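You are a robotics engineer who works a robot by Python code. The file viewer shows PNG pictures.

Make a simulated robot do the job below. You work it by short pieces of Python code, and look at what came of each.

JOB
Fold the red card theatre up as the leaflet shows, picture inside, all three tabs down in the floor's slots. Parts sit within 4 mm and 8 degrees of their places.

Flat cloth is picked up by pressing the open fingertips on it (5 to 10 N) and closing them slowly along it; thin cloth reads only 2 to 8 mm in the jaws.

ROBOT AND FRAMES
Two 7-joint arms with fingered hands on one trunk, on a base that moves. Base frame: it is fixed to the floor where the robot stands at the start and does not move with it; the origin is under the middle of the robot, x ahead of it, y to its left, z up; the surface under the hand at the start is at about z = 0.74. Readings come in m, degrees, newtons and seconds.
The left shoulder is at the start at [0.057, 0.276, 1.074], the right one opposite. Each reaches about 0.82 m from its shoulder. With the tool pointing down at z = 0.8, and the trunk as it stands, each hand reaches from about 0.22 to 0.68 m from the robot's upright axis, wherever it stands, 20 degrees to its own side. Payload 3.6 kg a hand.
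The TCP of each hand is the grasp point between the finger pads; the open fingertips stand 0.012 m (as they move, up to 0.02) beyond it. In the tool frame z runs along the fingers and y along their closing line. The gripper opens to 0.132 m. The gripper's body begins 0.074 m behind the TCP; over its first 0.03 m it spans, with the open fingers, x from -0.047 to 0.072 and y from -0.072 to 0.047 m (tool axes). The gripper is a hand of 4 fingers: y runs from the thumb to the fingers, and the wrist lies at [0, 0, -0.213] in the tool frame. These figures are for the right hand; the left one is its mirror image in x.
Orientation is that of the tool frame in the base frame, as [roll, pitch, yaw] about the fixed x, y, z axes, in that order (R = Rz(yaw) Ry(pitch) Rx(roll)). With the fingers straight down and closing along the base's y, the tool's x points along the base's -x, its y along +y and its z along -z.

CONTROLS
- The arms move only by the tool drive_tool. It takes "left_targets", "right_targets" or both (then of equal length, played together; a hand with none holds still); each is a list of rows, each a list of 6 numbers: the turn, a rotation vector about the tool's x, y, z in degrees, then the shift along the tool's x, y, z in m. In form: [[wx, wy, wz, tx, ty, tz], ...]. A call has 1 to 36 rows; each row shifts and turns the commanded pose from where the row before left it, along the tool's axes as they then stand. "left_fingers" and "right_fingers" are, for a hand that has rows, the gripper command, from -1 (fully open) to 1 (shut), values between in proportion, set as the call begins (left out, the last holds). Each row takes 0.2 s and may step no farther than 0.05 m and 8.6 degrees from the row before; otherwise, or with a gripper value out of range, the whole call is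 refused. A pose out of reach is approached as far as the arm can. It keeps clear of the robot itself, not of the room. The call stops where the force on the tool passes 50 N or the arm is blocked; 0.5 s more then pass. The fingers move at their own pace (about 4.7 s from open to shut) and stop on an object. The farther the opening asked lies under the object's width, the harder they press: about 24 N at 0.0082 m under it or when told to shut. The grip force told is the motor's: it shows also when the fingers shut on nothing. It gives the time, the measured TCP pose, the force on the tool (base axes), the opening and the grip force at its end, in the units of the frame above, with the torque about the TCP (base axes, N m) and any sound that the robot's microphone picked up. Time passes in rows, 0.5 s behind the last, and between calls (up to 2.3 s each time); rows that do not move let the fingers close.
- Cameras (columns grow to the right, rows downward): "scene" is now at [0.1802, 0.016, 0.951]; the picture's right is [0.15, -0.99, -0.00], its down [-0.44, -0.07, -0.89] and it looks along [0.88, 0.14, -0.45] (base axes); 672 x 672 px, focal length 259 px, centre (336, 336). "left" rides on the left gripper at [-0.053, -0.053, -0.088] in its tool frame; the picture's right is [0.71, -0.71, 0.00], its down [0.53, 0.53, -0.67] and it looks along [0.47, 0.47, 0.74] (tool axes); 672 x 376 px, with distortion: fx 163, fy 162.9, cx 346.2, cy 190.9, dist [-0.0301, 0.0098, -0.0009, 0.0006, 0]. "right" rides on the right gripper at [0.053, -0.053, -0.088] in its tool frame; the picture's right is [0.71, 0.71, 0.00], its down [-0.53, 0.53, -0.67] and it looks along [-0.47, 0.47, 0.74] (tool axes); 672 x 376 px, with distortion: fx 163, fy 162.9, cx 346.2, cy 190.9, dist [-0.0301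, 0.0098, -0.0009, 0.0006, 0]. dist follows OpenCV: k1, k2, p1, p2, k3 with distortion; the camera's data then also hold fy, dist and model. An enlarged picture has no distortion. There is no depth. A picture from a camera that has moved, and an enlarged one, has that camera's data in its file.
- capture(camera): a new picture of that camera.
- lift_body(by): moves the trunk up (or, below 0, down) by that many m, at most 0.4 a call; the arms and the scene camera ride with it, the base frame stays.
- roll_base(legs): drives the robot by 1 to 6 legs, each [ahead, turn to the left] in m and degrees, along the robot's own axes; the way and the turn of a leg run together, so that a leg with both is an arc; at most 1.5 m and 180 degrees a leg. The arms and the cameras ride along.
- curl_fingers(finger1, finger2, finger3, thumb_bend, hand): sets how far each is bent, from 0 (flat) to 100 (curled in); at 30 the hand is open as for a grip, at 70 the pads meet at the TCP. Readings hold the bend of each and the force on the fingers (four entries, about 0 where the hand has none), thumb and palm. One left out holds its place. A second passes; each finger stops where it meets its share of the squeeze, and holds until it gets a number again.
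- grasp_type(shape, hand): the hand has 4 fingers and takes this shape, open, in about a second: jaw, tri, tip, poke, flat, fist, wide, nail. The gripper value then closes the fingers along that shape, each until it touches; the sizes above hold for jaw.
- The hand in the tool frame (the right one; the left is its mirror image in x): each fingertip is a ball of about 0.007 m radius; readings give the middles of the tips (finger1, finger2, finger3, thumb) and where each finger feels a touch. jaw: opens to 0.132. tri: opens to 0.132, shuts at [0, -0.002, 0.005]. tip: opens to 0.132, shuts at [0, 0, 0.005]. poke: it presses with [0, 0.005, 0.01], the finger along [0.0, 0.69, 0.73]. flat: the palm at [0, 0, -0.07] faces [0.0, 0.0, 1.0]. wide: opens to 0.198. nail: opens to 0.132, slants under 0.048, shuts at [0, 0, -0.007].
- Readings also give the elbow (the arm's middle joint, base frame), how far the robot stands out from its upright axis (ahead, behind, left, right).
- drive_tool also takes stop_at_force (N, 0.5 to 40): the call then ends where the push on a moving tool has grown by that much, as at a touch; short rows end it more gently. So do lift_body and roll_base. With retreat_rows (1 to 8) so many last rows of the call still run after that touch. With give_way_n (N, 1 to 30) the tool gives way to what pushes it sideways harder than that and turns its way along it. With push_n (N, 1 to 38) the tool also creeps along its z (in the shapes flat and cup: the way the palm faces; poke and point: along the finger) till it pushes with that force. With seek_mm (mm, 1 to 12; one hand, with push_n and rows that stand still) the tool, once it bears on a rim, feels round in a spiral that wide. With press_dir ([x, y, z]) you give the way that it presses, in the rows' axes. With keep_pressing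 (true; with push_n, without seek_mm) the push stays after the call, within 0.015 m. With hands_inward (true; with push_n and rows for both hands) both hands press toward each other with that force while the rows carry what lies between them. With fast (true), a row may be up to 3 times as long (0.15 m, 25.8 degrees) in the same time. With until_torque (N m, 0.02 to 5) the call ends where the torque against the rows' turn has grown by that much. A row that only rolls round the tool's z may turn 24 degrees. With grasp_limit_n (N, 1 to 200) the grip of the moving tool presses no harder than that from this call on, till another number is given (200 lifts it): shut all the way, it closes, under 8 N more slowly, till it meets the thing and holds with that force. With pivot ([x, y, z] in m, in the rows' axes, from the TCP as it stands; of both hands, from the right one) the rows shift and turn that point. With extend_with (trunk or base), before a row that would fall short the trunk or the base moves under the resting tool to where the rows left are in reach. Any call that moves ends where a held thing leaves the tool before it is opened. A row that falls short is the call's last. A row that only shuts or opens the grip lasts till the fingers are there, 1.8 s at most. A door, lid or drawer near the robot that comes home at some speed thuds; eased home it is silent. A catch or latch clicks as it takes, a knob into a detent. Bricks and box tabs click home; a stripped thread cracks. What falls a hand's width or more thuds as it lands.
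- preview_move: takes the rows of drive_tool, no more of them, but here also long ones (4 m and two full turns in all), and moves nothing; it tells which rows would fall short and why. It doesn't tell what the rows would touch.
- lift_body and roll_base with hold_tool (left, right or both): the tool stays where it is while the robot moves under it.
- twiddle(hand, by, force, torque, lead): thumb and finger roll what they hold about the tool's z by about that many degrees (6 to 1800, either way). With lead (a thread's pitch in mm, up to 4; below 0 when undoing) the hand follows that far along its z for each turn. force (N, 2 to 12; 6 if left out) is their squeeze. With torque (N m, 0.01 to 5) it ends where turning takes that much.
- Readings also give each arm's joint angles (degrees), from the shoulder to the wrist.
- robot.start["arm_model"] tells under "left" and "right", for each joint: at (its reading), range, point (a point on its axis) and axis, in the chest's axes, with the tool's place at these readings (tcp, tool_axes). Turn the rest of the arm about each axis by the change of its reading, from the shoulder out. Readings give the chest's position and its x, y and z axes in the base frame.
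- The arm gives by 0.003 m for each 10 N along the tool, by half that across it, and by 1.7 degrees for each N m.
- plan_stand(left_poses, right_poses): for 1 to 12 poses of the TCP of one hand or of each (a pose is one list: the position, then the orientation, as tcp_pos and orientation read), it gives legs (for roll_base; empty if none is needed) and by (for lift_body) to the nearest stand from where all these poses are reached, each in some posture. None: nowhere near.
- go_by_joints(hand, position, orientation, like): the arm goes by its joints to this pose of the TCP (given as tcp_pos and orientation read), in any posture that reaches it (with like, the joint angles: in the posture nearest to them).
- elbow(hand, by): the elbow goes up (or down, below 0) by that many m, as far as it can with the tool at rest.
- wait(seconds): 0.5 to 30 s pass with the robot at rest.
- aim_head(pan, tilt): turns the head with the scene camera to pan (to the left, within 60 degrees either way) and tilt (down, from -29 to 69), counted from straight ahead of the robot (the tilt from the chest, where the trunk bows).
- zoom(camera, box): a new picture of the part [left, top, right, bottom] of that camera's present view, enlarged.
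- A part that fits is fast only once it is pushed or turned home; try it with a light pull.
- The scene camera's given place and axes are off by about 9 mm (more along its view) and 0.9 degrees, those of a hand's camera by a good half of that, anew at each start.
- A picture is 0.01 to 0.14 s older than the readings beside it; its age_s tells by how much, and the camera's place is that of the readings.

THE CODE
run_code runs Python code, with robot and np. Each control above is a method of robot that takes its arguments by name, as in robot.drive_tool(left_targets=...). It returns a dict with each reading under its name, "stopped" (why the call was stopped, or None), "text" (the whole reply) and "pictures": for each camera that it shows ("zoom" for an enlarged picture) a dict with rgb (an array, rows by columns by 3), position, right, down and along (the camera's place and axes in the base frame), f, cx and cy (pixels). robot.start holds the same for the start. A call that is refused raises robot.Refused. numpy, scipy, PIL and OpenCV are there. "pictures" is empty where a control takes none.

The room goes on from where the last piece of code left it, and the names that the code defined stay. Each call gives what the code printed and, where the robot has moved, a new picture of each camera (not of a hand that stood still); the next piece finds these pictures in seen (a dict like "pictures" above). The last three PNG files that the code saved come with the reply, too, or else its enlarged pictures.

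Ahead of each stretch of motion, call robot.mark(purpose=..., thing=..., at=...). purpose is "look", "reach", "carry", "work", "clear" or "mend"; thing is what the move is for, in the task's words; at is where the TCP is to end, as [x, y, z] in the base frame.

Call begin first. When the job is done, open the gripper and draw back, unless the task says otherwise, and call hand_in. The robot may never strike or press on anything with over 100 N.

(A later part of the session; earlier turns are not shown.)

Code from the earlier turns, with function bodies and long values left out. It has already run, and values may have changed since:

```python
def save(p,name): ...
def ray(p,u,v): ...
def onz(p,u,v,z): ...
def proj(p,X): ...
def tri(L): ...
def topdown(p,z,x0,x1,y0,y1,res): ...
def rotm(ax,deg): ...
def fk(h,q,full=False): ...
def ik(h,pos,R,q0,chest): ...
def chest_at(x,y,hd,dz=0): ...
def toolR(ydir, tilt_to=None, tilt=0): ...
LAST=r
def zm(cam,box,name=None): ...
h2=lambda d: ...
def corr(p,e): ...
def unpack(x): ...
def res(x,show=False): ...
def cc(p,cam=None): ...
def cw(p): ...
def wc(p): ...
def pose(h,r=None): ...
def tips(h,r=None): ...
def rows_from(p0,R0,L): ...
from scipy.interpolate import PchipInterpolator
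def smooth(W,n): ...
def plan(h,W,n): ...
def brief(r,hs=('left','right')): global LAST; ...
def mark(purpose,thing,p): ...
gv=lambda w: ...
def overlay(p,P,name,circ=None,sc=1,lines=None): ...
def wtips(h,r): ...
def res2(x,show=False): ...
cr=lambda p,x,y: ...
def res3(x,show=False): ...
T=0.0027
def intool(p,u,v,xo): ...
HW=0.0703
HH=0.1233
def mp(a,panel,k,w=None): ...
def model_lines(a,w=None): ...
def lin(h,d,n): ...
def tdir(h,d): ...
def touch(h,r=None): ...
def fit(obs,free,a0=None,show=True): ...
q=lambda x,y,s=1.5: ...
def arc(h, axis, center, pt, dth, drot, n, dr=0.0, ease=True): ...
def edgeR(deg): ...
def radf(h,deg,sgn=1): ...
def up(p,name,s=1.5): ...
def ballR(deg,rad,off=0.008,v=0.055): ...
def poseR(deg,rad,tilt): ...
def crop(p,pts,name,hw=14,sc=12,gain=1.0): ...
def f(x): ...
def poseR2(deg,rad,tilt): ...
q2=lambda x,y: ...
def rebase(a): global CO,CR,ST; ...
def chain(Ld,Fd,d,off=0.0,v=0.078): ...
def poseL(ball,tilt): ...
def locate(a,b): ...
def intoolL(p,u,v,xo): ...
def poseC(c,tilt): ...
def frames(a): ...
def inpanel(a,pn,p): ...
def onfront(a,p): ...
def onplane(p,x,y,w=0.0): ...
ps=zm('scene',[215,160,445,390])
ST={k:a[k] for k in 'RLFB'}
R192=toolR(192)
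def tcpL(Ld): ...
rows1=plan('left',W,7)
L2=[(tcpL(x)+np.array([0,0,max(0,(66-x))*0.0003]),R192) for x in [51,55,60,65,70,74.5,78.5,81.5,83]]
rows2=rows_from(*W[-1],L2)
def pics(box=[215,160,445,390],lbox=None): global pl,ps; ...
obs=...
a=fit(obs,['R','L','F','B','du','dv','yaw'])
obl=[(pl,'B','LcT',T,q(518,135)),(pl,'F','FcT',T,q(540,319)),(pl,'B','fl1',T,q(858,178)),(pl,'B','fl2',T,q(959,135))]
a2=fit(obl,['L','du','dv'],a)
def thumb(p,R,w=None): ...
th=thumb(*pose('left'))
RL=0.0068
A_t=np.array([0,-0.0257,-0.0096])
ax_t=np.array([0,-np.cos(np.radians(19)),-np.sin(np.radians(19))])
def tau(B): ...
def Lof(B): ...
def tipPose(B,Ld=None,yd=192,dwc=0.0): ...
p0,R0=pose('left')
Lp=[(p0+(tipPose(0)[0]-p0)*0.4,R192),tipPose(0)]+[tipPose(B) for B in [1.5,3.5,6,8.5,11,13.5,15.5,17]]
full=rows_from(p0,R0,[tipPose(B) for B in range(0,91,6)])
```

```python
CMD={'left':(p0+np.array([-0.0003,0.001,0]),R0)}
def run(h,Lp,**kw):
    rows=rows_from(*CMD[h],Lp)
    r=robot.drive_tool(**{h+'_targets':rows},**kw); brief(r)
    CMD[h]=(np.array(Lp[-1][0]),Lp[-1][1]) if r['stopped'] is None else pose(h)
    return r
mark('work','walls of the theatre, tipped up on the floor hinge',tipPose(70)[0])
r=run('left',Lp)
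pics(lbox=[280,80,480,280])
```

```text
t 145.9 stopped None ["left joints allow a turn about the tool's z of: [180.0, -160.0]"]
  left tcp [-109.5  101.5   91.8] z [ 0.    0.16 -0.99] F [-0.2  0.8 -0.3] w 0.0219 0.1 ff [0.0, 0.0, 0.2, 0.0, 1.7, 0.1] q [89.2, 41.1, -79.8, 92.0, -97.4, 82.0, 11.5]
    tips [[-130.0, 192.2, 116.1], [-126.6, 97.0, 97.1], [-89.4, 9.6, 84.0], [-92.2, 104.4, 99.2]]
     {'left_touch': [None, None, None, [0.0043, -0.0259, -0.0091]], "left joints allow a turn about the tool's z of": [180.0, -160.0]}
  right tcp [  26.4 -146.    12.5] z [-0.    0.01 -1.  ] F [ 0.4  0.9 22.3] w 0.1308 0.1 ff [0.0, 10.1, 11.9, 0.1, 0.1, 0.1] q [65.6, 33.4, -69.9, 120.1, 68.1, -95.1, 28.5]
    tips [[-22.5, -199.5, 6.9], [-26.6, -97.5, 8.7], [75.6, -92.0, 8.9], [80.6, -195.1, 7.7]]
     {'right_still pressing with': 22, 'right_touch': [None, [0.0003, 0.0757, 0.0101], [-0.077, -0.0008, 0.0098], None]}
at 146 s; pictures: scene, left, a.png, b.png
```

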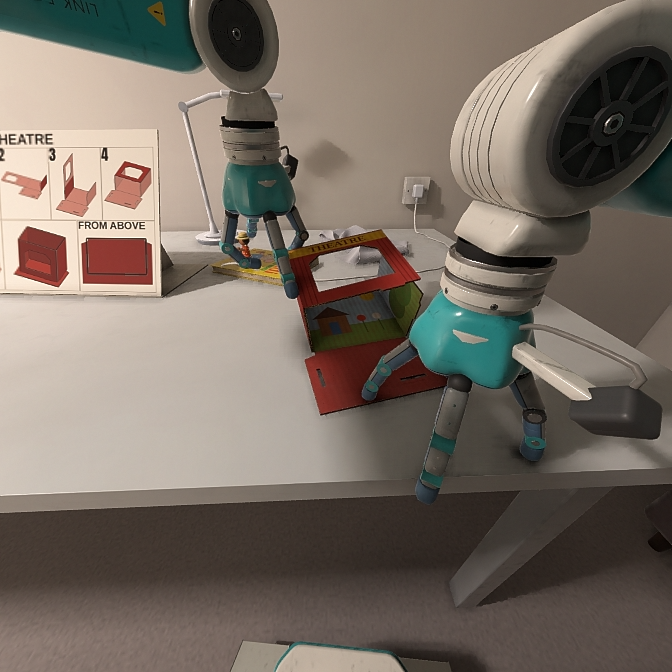

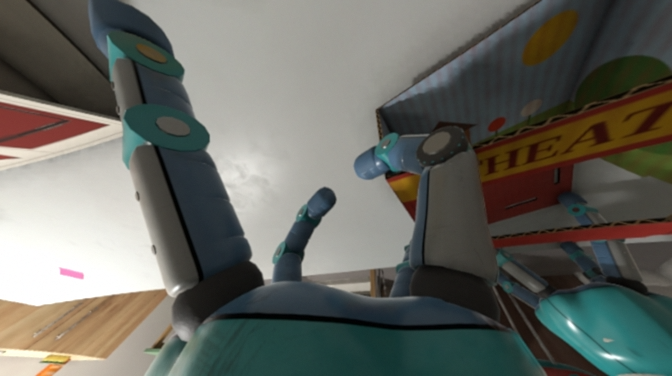

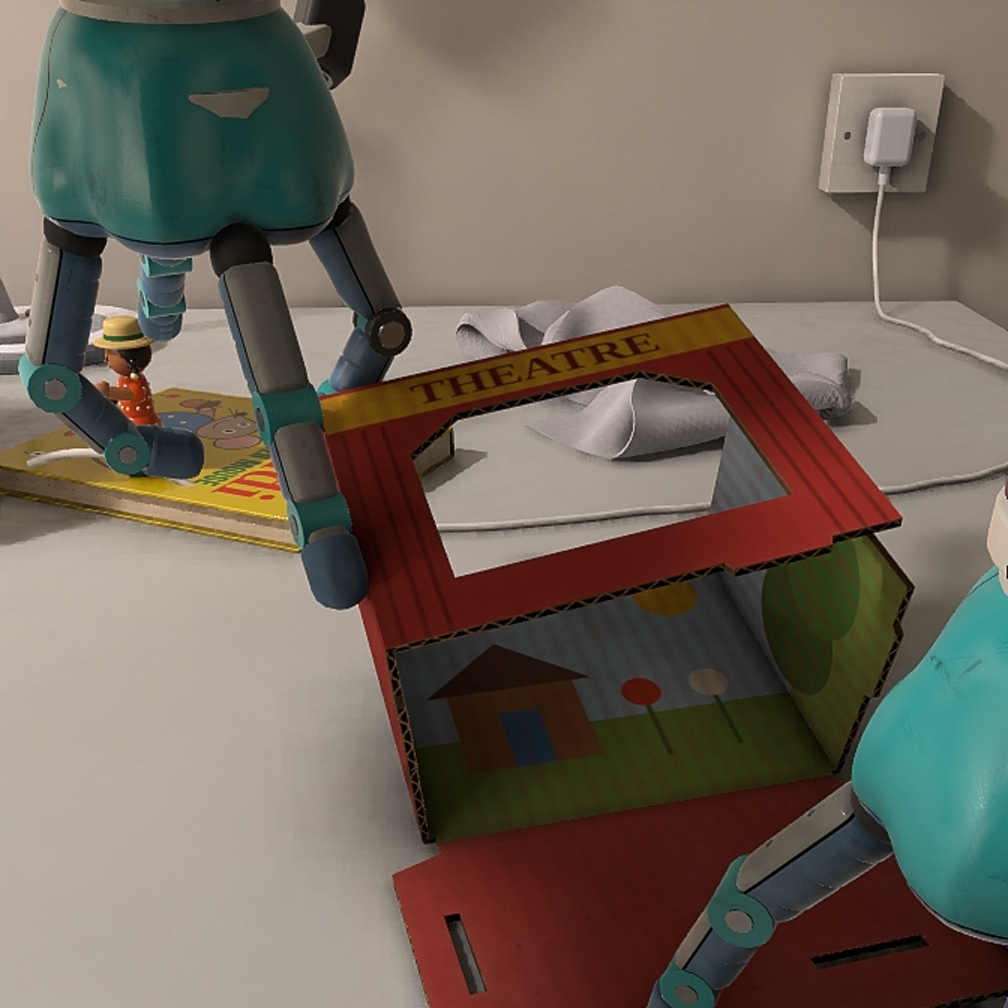

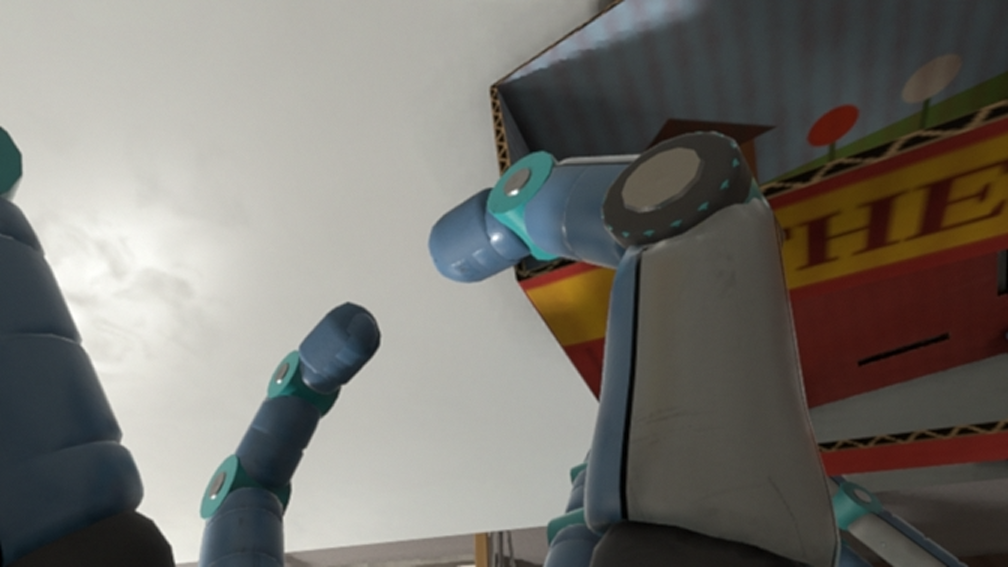

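```python
G0=lambda:[(ps,'G','flBL',T,q(393,873)),(ps,'G','sL1',T,q(444,914)),(ps,'G','sL4',T,q(471,993)),(ps,'G','sF1',T,q(812,958)),(ps,'G','sF2',T,q(922,935))]
obs=[(ps,'F','Fbot',0,q(902,519)),(ps,'F','Ftop',0,q(727,304)),(ps,'F','FcB',T,q(395,652)),
     (ps,'R','Rbot',T,q(907,588)),(ps,'B','roof',T,q(492,645)),(ps,'B','fl1',T,q(641,691))]+G0()
a=fit(obs,['R','L','F','B','du','dv','yaw'],dict(ST,B=15))
def rel(a):
    p,R=pose('left'); x=inpanel(a,'L',p+R@A_t); print('link point on L: s,v,off(out+)',np.round([(-x[0]-HW)*1000,x[1]*1000,-x[2]*1000],1))
rel(a)
obl=[(pl,'B','LcT',T,q(498,86)),(pl,'F','FcT',0,q(519,278)),(pl,'B','fl1',T,q(833,126)),(pl,'B','fl2',T,q(932,80)),(pl,'B','roof',T,q(669,119))]
a2=fit(obl,['dw','du','dv'],a); rel(a2)
```

```text
{'R': 89.61, 'L': 83.81, 'F': 87.28, 'B': 14.02, 'du': -0.45, 'dv': -0.18, 'yaw': 0.56} res [1.0, -1.2, 0.8, 1.4, -1.1, 1.5, 0.0, 0.2, 0.9, -0.1, -0.3, 0.5, 0.1, 0.8, 0.5, 0.2, -0.0, 0.2, -0.8, -1.1, -0.6, -1.3]
link point on L: s,v,off(out+) [ 72.8 127.5   3.4]
{'dw': 1.26, 'du': -1.02, 'dv': -1.13} res [-3.6, 1.5, 3.9, 2.4, -0.8, -1.2, -1.2, -2.4, -0.8, -2.0]
link point on L: s,v,off(out+) [ 71.3 128.1   3. ]
at 146 s; pictures: none, as the robot has not moved
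```

```python
ST.update({k:a[k] for k in 'RLFB'})
RL=0.0045
def tau(B): return float(PchipInterpolator([0,14,20,42,68,95],[8.9,8.9,8.5,4.5,0,0])(B))
def Lof(B): return float(np.interp(B,[0,20,60,95],[83.8,83.8,90,90]))
S0=0.072
def tipPose(B,Ld=None,yd=192,dwc=0.0):
    Ld=Lof(B) if Ld is None else Ld
    R=rotm([1,0,0],tau(B))@toolR(yd)
    s=S0-RL*np.radians(B-tau(B)-5)+dwc
    aa={'B':B,'L':Ld}
    E=mp(aa,'L',(-HW-s,HH),0.0); e=mp(aa,'L',(-HW-s-0.01,HH),0.0)-E
    out=mp(aa,'L',(-HW-s,HH+0.01),0.0)-E
    n=np.cross(e,R@ax_t); n/=np.linalg.norm(n); n*=np.sign(n@out)
    return E+RL*n-R@A_t,R
OFF=CMD['left'][0]-tipPose(14.0)[0]; print('off',OFF*1000)
def ease(a,b,n): t=np.arange(1,n+1)/n; return a+(b-a)*(0.5*t+0.5*(3*t*t-2*t**3))
Lp=[(tipPose(B)[0]+OFF,tipPose(B)[1]) for B in ease(14,45,12)]
r=run('left',Lp)
pics([235,180,465,410],lbox=[280,80,480,280])
```

```text
off [-0.8564 -1.4004  0.0097]
t 148.8 stopped None ["left joints allow a turn about the tool's z of: [190.0, -150.0]"]
  left tcp [-104.1   35.   130.9] z [ 0.    0.07 -1.  ] F [-1.2  1.6  1.1] w 0.0215 0.1 ff [0.0, 0.0, 0.1, 0.0, 2.6, 0.0] q [93.1, 42.3, -77.0, 101.4, -88.9, 86.1, 20.1]
    tips [[-125.1, 127.3, 147.1], [-121.2, 30.9, 136.5], [-83.5, -57.2, 131.2], [-86.8, 38.6, 138.0]]
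     {'left_touch': [None, None, None, [0.0038, -0.0256, -0.0052]], "left joints allow a turn about the tool's z of": [190.0, -150.0]}
  right tcp [  26.6 -146.1   12.6] z [-0.    0.01 -1.  ] F [ 0.8  0.4 23.3] w 0.1311 0.0 ff [0.1, 11.4, 10.9, 0.0, 0.1, 0.0] q [65.6, 33.4, -70.0, 120.0, 68.1, -95.1, 28.3]
    tips [[-22.1, -199.8, 6.9], [-26.5, -97.8, 8.8], [75.6, -92.0, 9.1], [81.0, -195.1, 7.8]]
     {'right_still pressing with': 22, 'right_touch': [None, [0.0008, 0.0755, 0.0101], [-0.0757, -0.0008, 0.0102], None]}
at 149 s; pictures: scene, left, a.png, b.png
```

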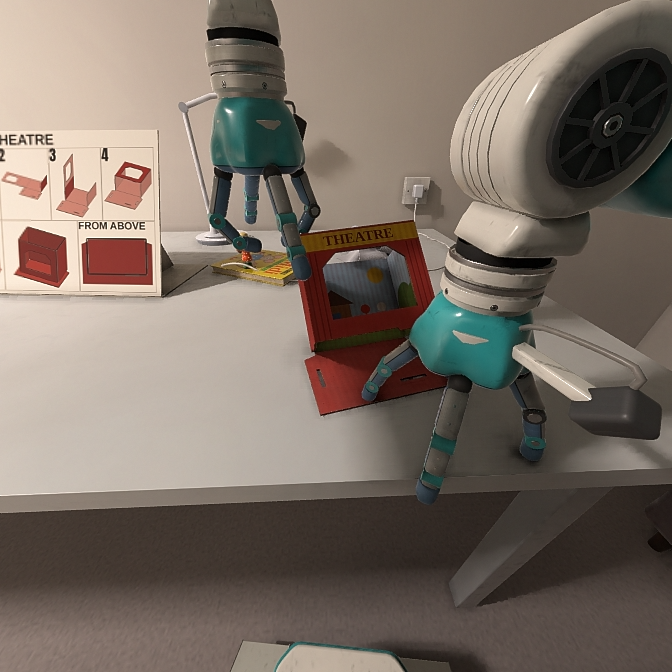

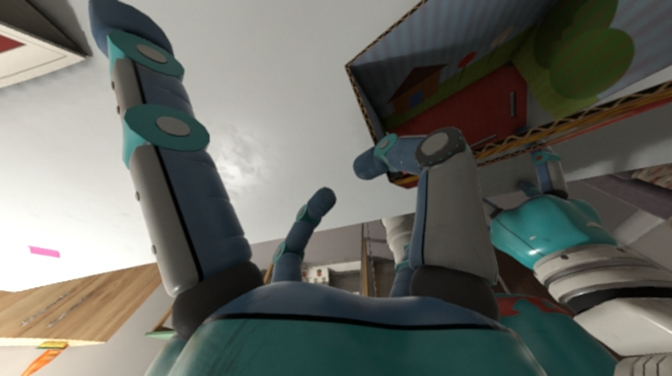

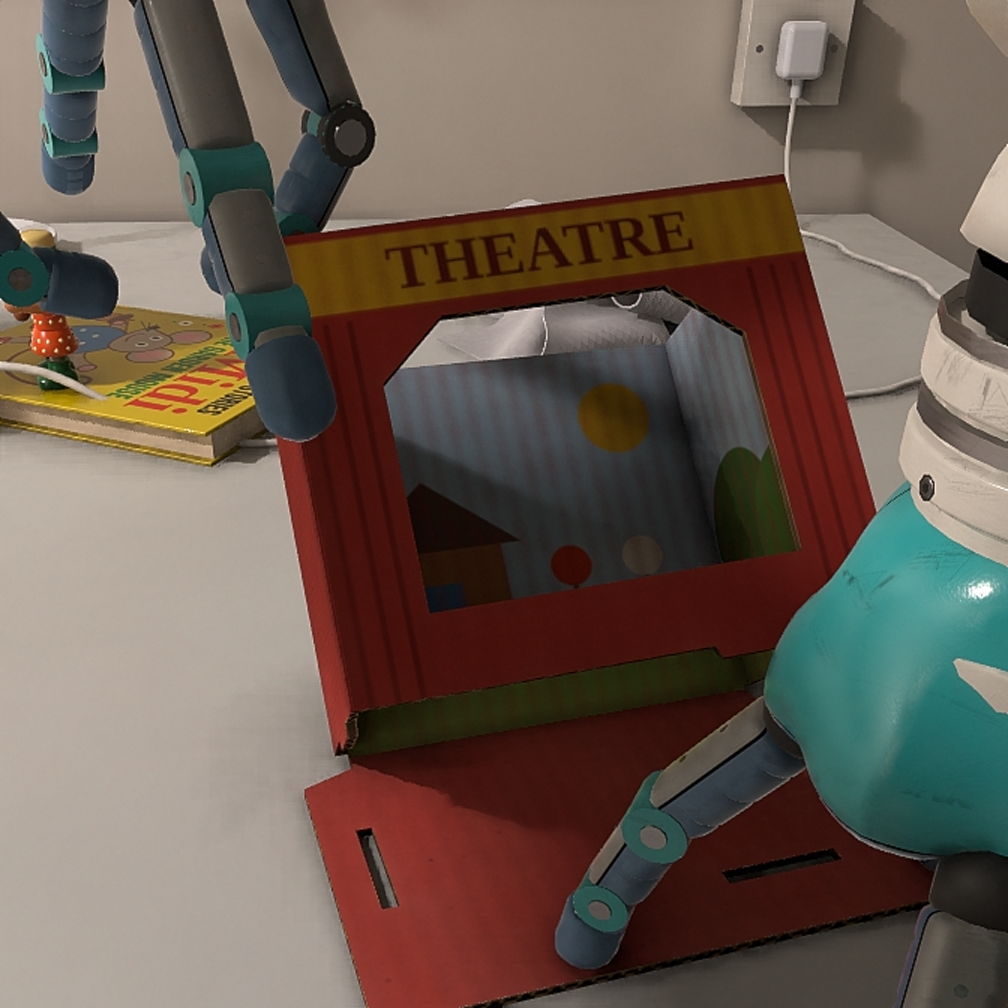

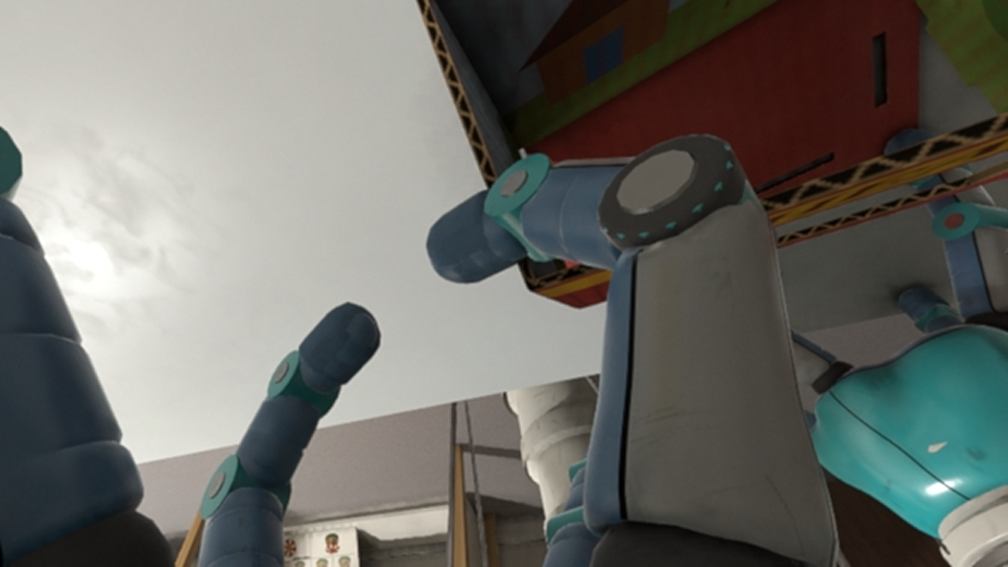

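```python
obs=[(ps,'F','Ftop',0,q(785,175)),(ps,'F','FcB',0,q(350,712)),(ps,'F','w6',0,q(428,614)),(ps,'F','w5',0,q(384,384)),(ps,'F','w4',0,q(440,319)),(ps,'F','w1',0,q(801,549)),(ps,'F','tF4',0,q(716,647)),
     (ps,'B','sun',T,q(614,418)),(ps,'B','roof',T,q(421,483)),(ps,'B','fl1',T,q(571,565)),(ps,'B','RcT',T,q(666,344)),
     (ps,'G','flBL',T,q(304,790)),(ps,'G','sL1',T,q(356,830)),(ps,'G','sL4',T,q(383,909)),(ps,'G','sF1',T,q(723,873)),(ps,'G','sF2',T,q(834,850))]
a=fit(obs,['L','F','B','du','dv','yaw'],dict(ST,B=45)); rel(a)
pl=zm('left',[320,0,660,280]); 
overlay(pl,[],'b.png',sc=1.5,lines=model_lines(a)); up(pl,'c.png',1.5)
overlay(ps,[],'a.png',sc=1.5,lines=model_lines(a))
```

```text
{'L': 86.47, 'F': 87.27, 'B': 45.42, 'du': -0.91, 'dv': -1.06, 'yaw': 0.57} res [-0.4, -0.6, 2.4, -0.0, 0.3, -0.3, -1.2, -0.7, -0.2, -0.5, 0.4, -0.4, -1.4, 1.8, -0.7, 0.1, -0.3, 0.3, 0.2, 0.5, 1.9, 1.0, 0.4, -0.0, 0.1, 0.2, -0.4, 0.4, -0.2, -0.4, -0.5, -0.7]
link point on L: s,v,off(out+) [ 67.8 128.3   1.9]
at 149 s; pictures: b.png, c.png, a.png
```

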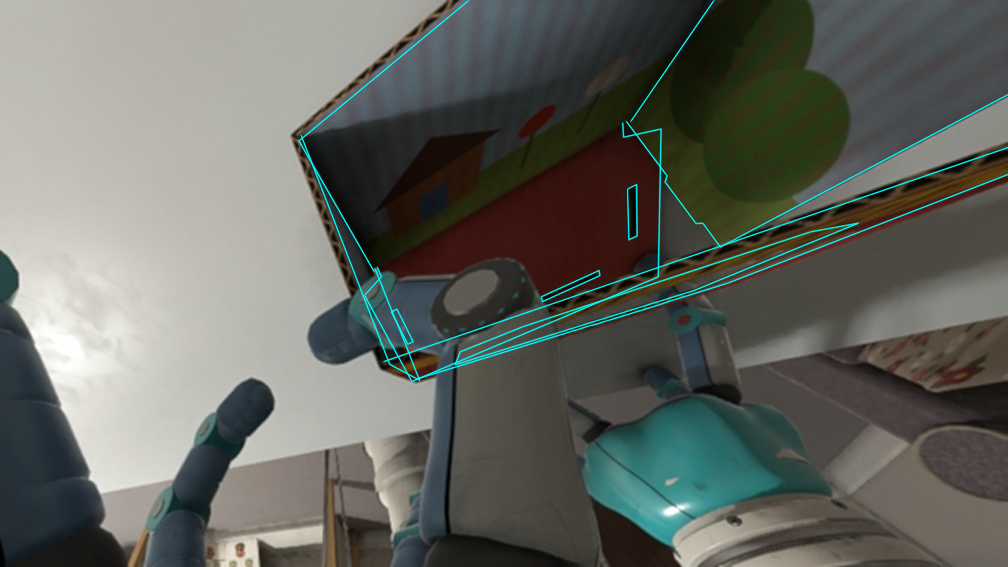

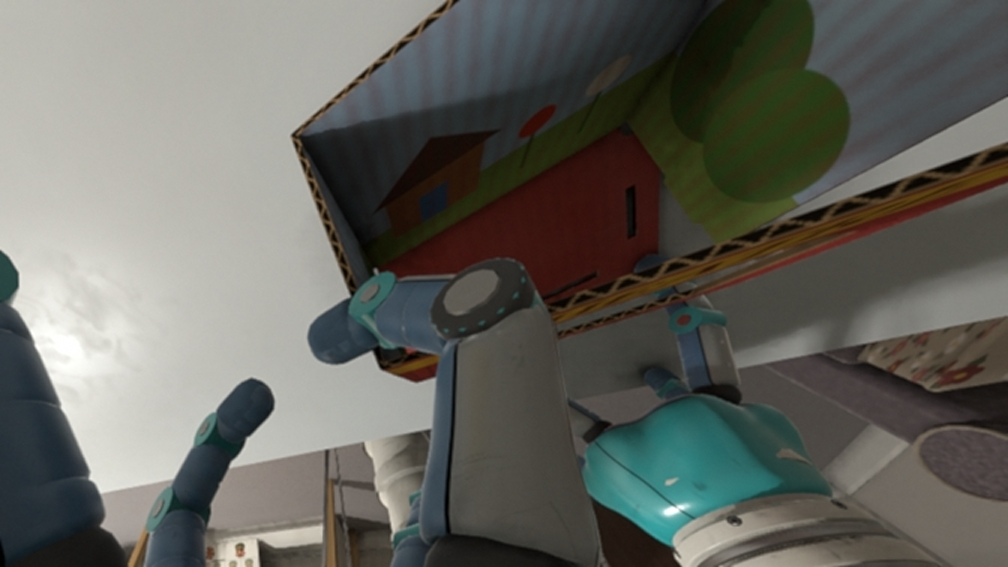

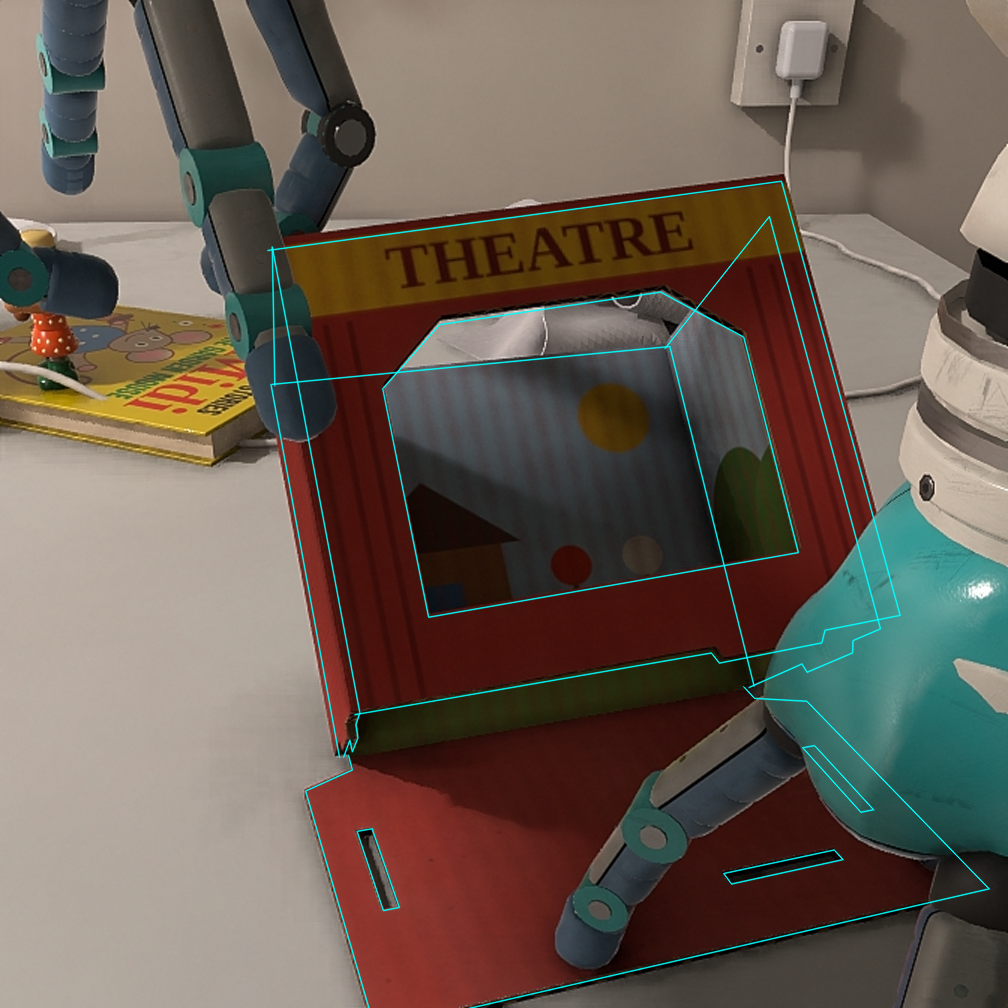

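```python
ST.update({k:a[k] for k in 'LFB'}); A0=dict(a)
Lp=[]
for B in ease(45,68,10):
    f=min(1,(B-45)/14)
    p,R=tipPose(B); Lp.append((p+OFF+np.array([0.0014*f,0,0]),R))
OFF=OFF+np.array([0.0014,0,0])
r=run('left',Lp)
pics([250,200,480,430],lbox=[340,0,640,280])
pr=zm('right',[260,140,460,280]); up(pr,'c.png',1.5)
```

```text
t 151.1 stopped None ["left joints allow a turn about the tool's z of: [200.0, -140.0]"]
  left tcp [-98.3 -23.6 137.5] z [ 0.    0.01 -1.  ] F [-0.   1.   2.8] w 0.022 0.1 ff [0.0, 0.0, 0.0, 0.0, 2.6, 0.1] q [93.4, 40.6, -75.4, 108.2, -85.4, 86.7, 28.4]
    tips [[-119.2, 69.6, 147.8], [-115.5, -27.3, 143.4], [-77.8, -115.6, 143.7], [-81.0, -19.6, 144.3]]
     {'left_touch': [None, None, None, [0.0023, -0.0272, -0.004]], "left joints allow a turn about the tool's z of": [200.0, -140.0]}
  right tcp [  26.8 -146.3   12.7] z [-0.    0.01 -1.  ] F [ 1.1  0.5 23. ] w 0.1312 0.1 ff [0.1, 11.5, 10.8, 0.0, 0.0, 0.0] q [65.5, 33.5, -70.0, 120.1, 68.1, -95.0, 28.1]
    tips [[-21.8, -200.0, 7.0], [-27.7, -98.3, 6.9], [75.7, -92.0, 9.2], [81.2, -195.1, 7.8]]
     {'right_still pressing with': 22, 'right_touch': [None, [0.0009, 0.0749, 0.0099], [-0.0764, -0.0014, 0.0102], None]}
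at 151 s; pictures: scene, left, a.png, b.png, c.png
```

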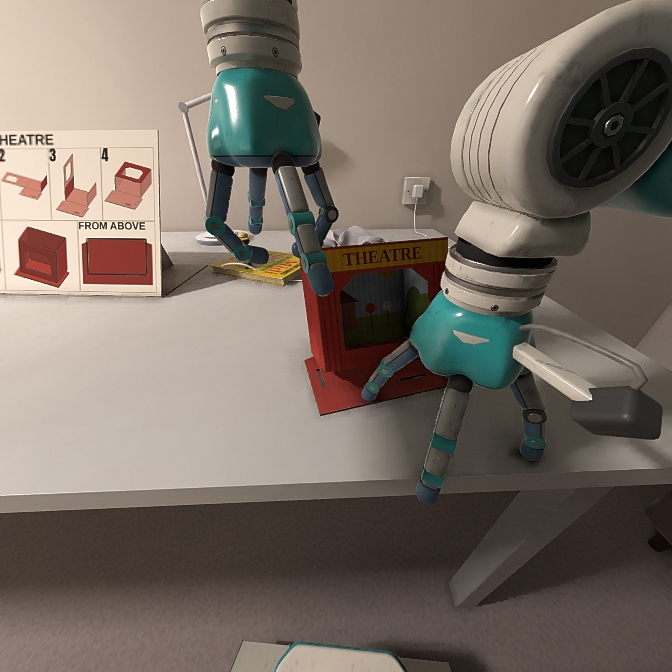

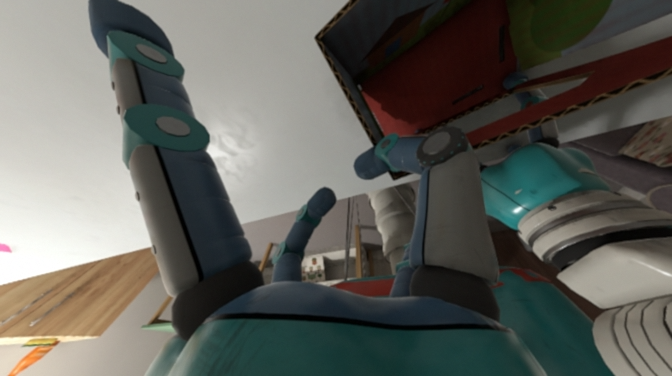

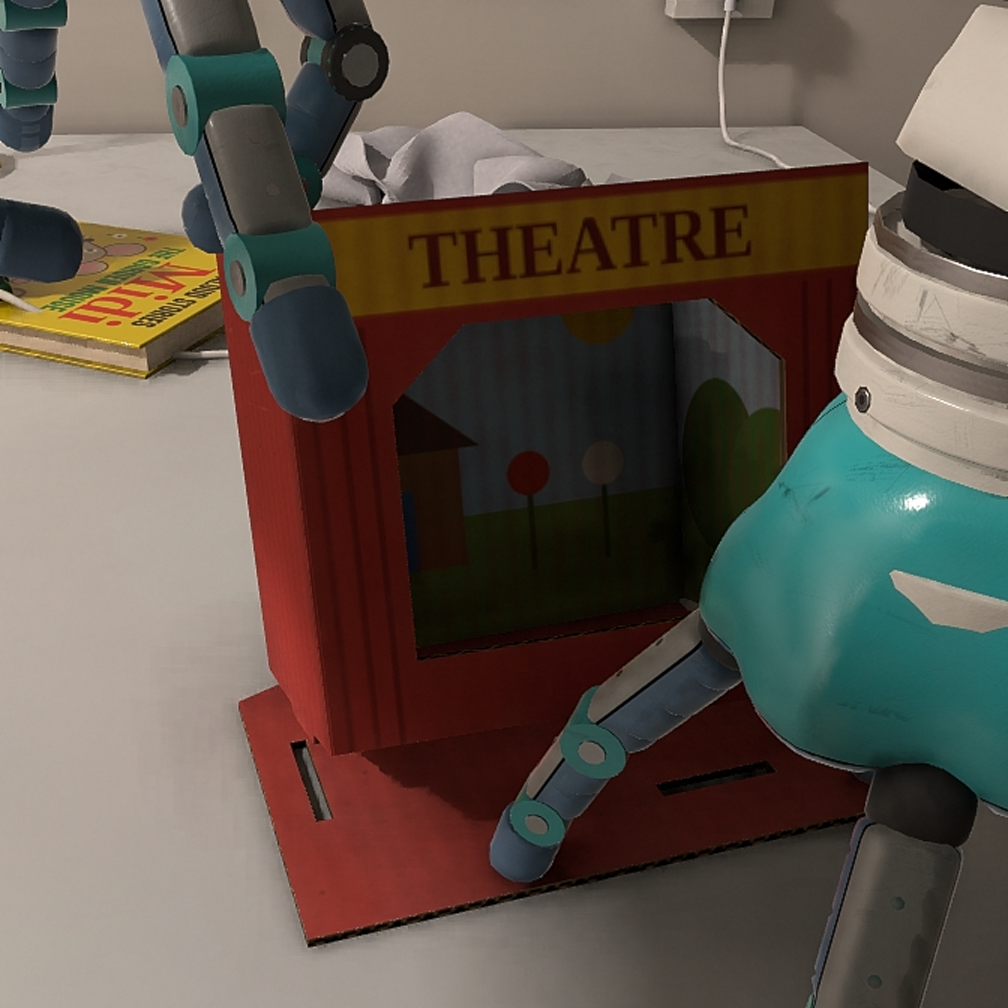

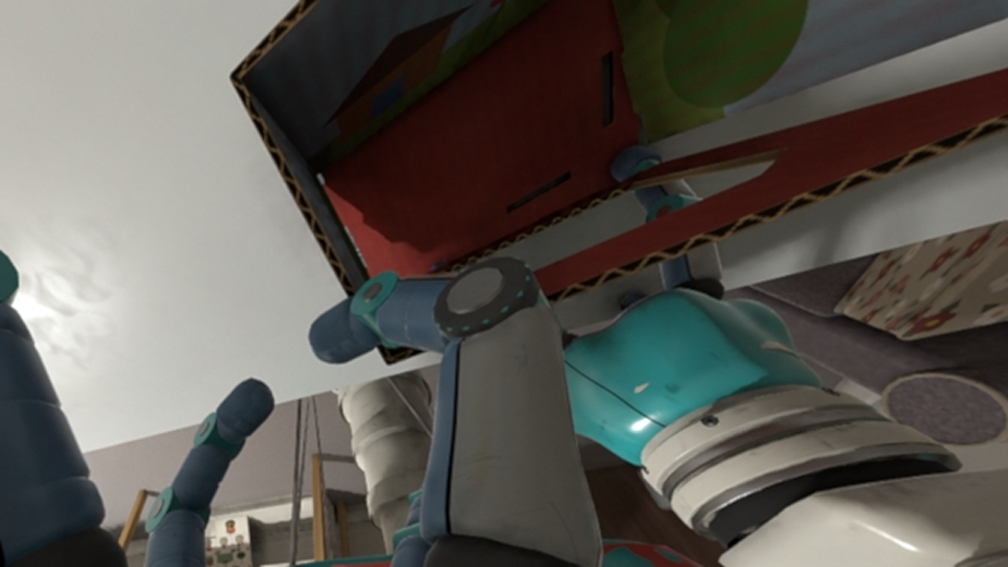

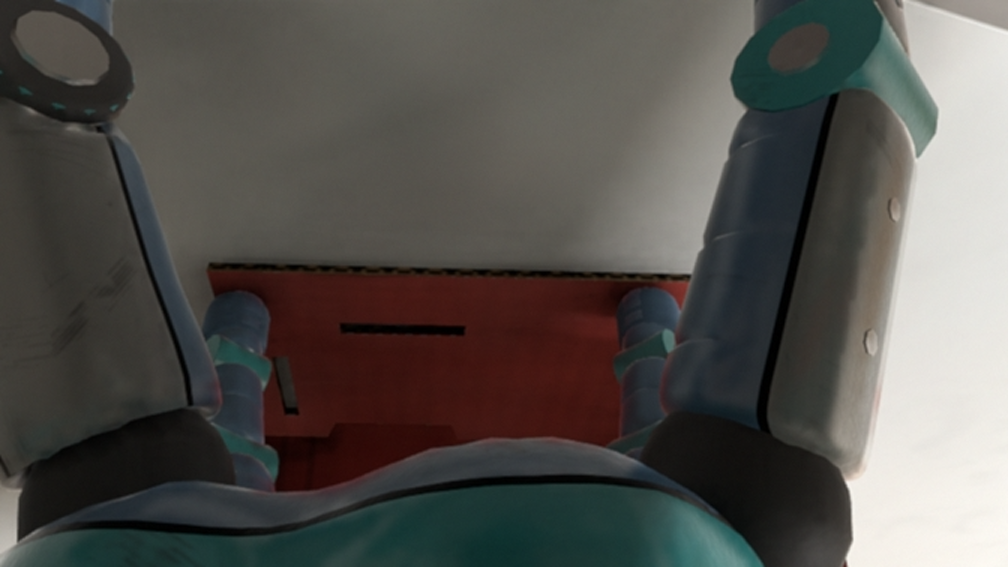

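```python
obs=[(ps,'F','Ftop',0,q(868,162)),(ps,'F','FcB',0,q(338,755)),(ps,'F','w6',0,q(416,661)),(ps,'F','w5',0,q(393,405)),(ps,'F','w4',0,q(461,325)),(ps,'F','w3',0,q(712,296)),(ps,'F','w2',0,q(785,358)),
     (ps,'B','roofR',T,q(479,446)),(ps,'B','fl1',T,q(528,472)),(ps,'B','fl2',T,q(603,463)),
     (ps,'G','flBL',T,q(239,702)),(ps,'G','flFL',T,q(307,939)),(ps,'G','sL1',T,q(290,743)),(ps,'G','sL4',T,q(317,822)),(ps,'G','sF1',T,q(657,786)),(ps,'G','sF2',T,q(768,762))]
a=fit(obs,['L','F','B','du','dv','yaw'],dict(ST,B=68)); rel(a)
print('front tip corner',mp(a,'F','Fbot',0)*1000,'tab',mp(a,'F','tF2',0)*1000,mp(a,'F','tF3',0)*1000)
overlay(pl,[],'b.png',sc=1.5,lines=model_lines(a))
overlay(pr,[],'c.png',sc=1.5,lines=model_lines(a,0))
```

```text
{'L': 91.0, 'F': 85.09, 'B': 68.53, 'du': -0.77, 'dv': -1.19, 'yaw': 0.44} res [0.1, 0.0, -1.8, 0.0, 1.1, -1.3, -0.3, -1.6, 1.3, 0.8, -1.5, 1.5, 1.0, 0.5, -0.5, -0.4, 0.3, 0.8, 0.0, -0.6, 0.1, 0.1, 0.6, 1.4, 0.3, -0.3, -0.4, -0.1, -0.1, -0.5, -0.3, -0.1]
link point on L: s,v,off(out+) [ 67.4 128.9   2.1]
front tip corner [ 70.9737 -85.9648  36.1504] tab [ 48.9334 -85.9504  32.5138] [ 21.7572 -84.5748  31.4834]
at 151 s; pictures: b.png, c.png
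```

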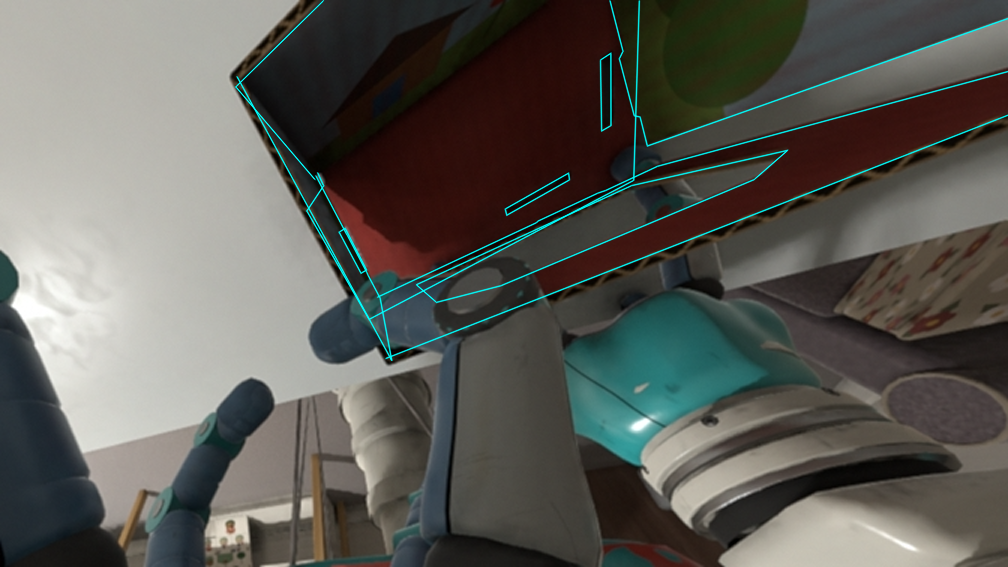

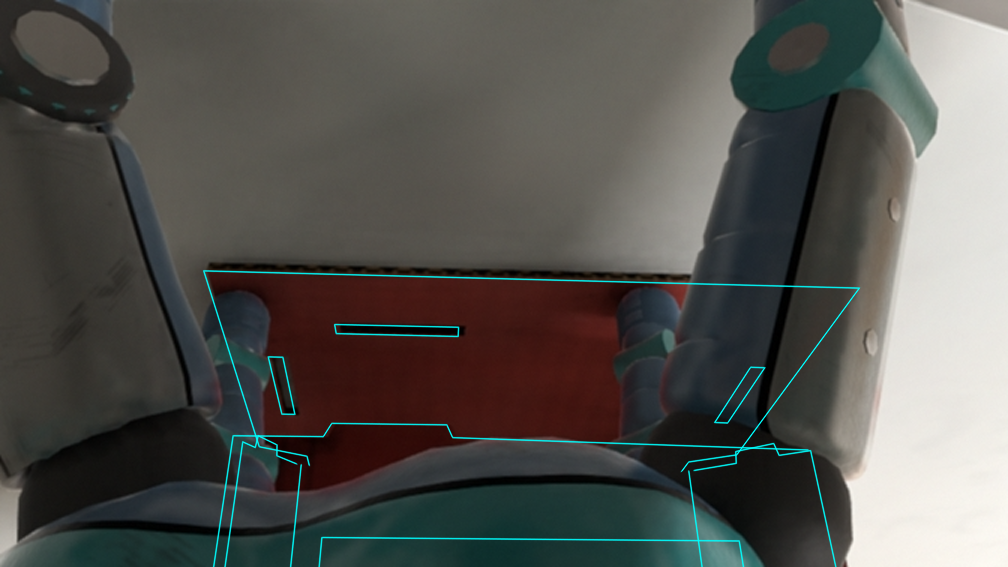

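```python
ST.update({k:a[k] for k in 'LFB'}); A0=dict(a)
Lp=[]
for B,du in [(68.6,0.001),(70,0.002),(71.8,0.002),(73.5,0.002),(74.5,0.002)]:
    p,R=tipPose(B); Lp.append((p+OFF+np.array([du,0,0]),R))
mark('work','walls of the theatre, tipped up on the floor hinge',Lp[-1][0])
r=run('left',Lp)
pics([250,200,480,430],lbox=[340,0,640,280])
pr=zm('right',[260,140,460,280]); up(pr,'c.png',1.5)
```

```text
t 152.6 stopped None ["left joints allow a turn about the tool's z of: [200.0, -140.0]"]
  left tcp [-96.5 -38.4 135.5] z [ 0.01  0.   -1.  ] F [-0.2  0.2  3.3] w 0.0217 0.0 ff [0.1, 0.0, 0.0, 0.0, 2.9, 0.1] q [93.4, 39.7, -75.4, 110.0, -85.4, 86.4, 31.0]
    tips [[-117.2, 54.9, 145.1], [-113.6, -42.1, 141.3], [-76.1, -130.4, 142.4], [-79.2, -34.4, 142.4]]
     {'left_touch': [None, None, None, [0.0018, -0.0276, -0.0039]], "left joints allow a turn about the tool's z of": [200.0, -140.0]}
  right tcp [  26.7 -146.3   12.6] z [ 0.    0.01 -1.  ] F [ 1.3  0.8 22.2] w 0.1311 0.0 ff [0.1, 10.8, 11.3, 0.1, 0.0, 0.0] q [65.6, 33.4, -70.0, 120.0, 68.1, -95.1, 28.2]
    tips [[-21.9, -200.1, 6.8], [-27.8, -97.2, 7.8], [75.6, -92.1, 9.2], [81.2, -195.2, 7.8]]
     {'right_still pressing with': 22, 'right_touch': [None, [0.0004, 0.0762, 0.0098], [-0.0757, -0.001, 0.0096], None]}
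at 153 s; pictures: scene, left, a.png, b.png, c.png
```

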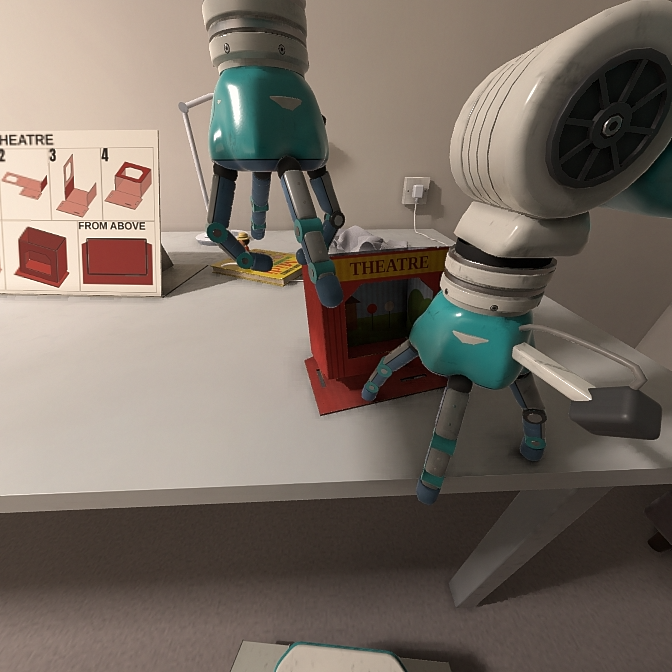

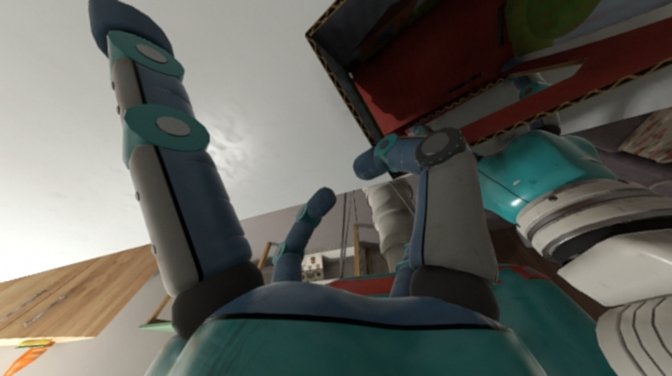

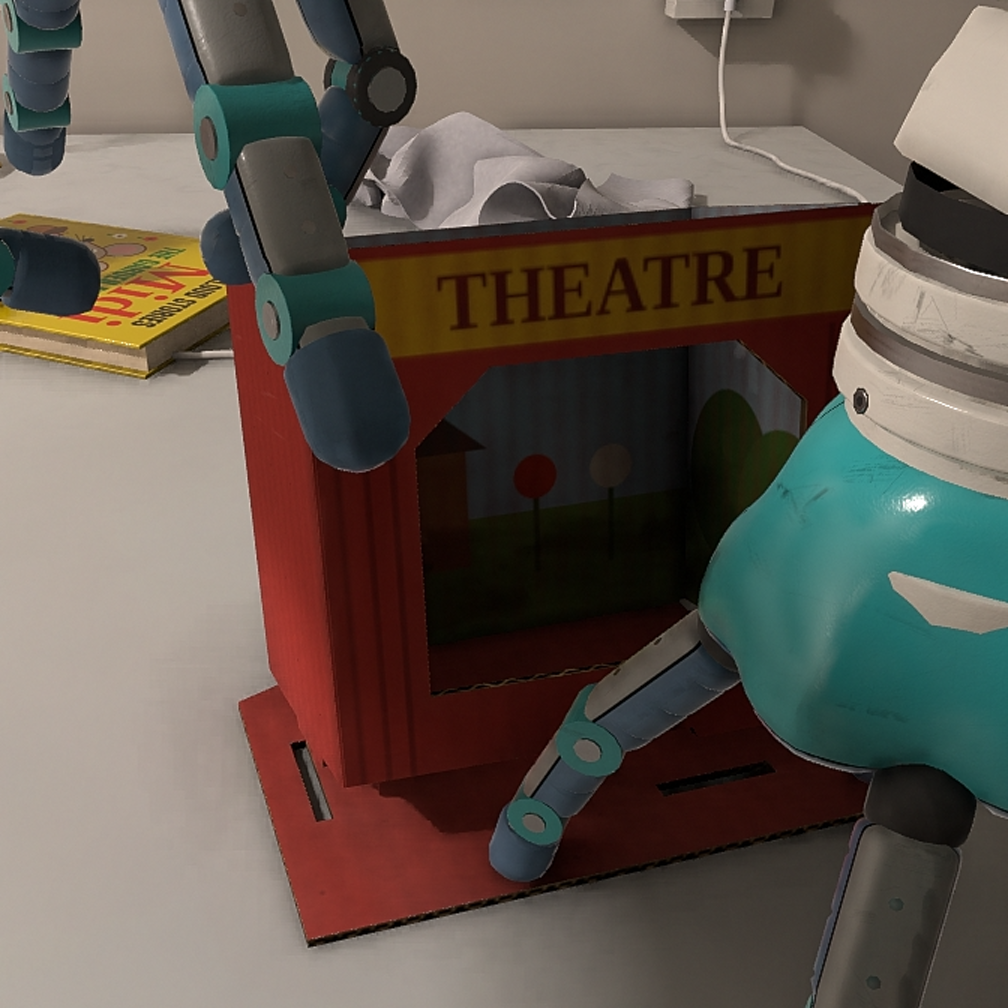

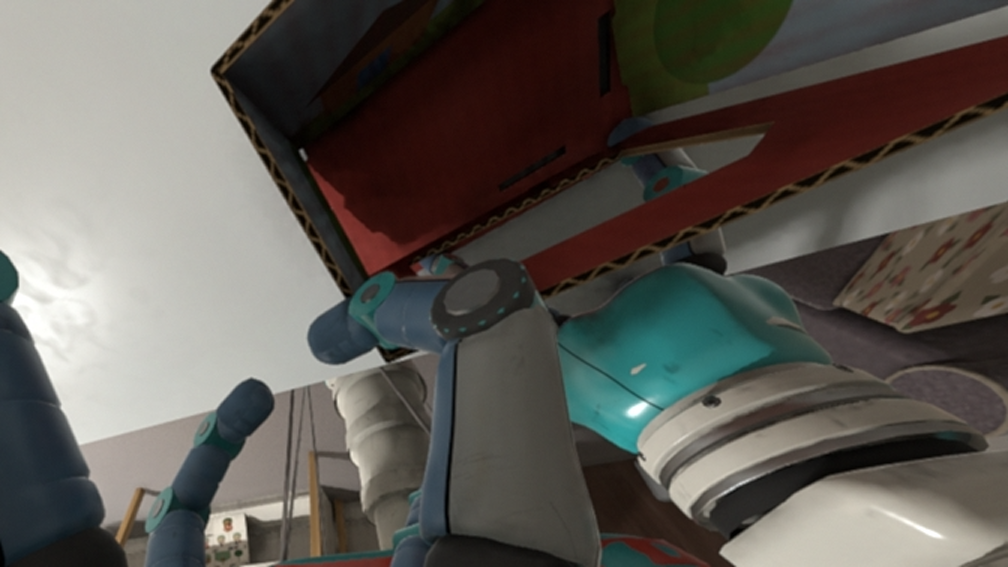

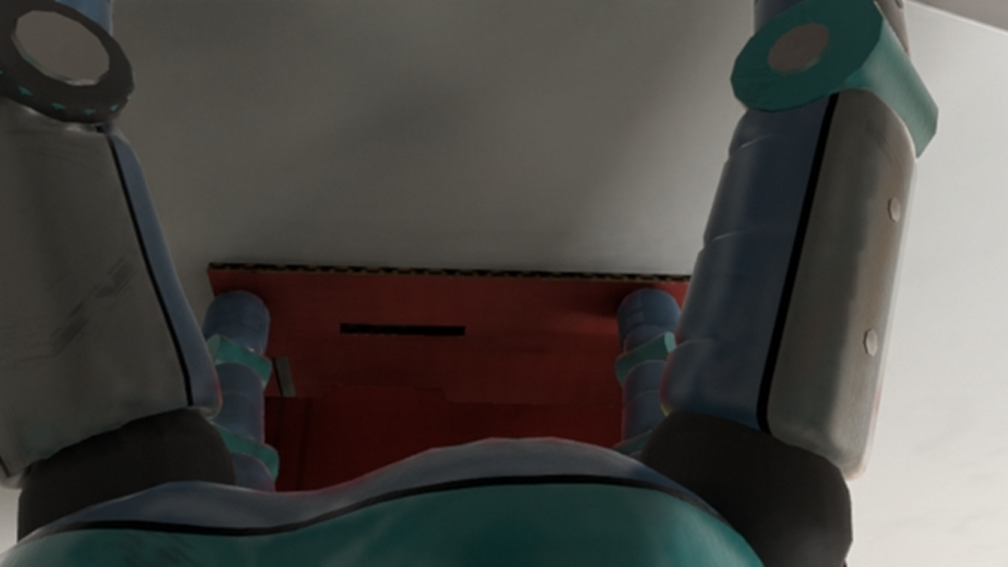

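```python
p0,R0=pose('right'); R135=toolR(135)
CMD['right']=(p0,R0)
L1=[(p0+[0,0,0.003],R0),(p0+[0,0,0.006],R0),(p0+[0.0005,-0.0005,0.0095],R0)]
W=[L1[-1],(p0+[0.012,-0.008,0.016],R0),(np.array([0.075,-0.156,0.036]),R135),(np.array([0.1116,-0.1465,0.040]),R135)]
Lr=L1+smooth(W,8)
mark('reach','free end of the front',Lr[-1][0])
r=run('right',Lr)
pics([270,220,500,450],lbox=[340,0,640,280])
pr=zm('right',[260,140,460,280]); up(pr,'c.png',1.5)
```

```text
t 155.3 stopped None ["right joints allow a turn about the tool's z of: [160.0, -190.0]"]
  left tcp [-95.9 -37.8 133.4] z [ 0.01  0.   -1.  ] F [-0.3 -0.1  3.6] w 0.0219 0.0 ff [0.1, 0.1, 0.0, 0.0, 2.9, 0.0] q [93.4, 39.7, -75.3, 109.9, -85.4, 86.4, 31.0]
    tips [[-116.7, 55.5, 142.8], [-113.1, -41.4, 139.2], [-76.3, -129.4, 140.5], [-77.8, -33.5, 140.7]]
     {'left_touch': [None, None, None, [0.0017, -0.0292, -0.0038]]}
  right tcp [ 113.2 -150.2   28.1] z [ 0.   -0.05 -1.  ] F [ 0.3 -0.1  0.2] w 0.1311 0.1 ff [0.0, 0.1, 0.1, 0.0, 0.1, 0.0] q [63.4, 47.7, -64.7, 121.6, 75.8, -94.5, 19.0]
    tips [[61.9, -201.6, 25.4], [61.8, -99.7, 20.7], [164.9, -98.9, 21.5], [165.1, -202.0, 26.8]]
     {"right joints allow a turn about the tool's z of": [160.0, -190.0]}
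at 155 s; pictures: scene, right, a.png, b.png, c.png
```

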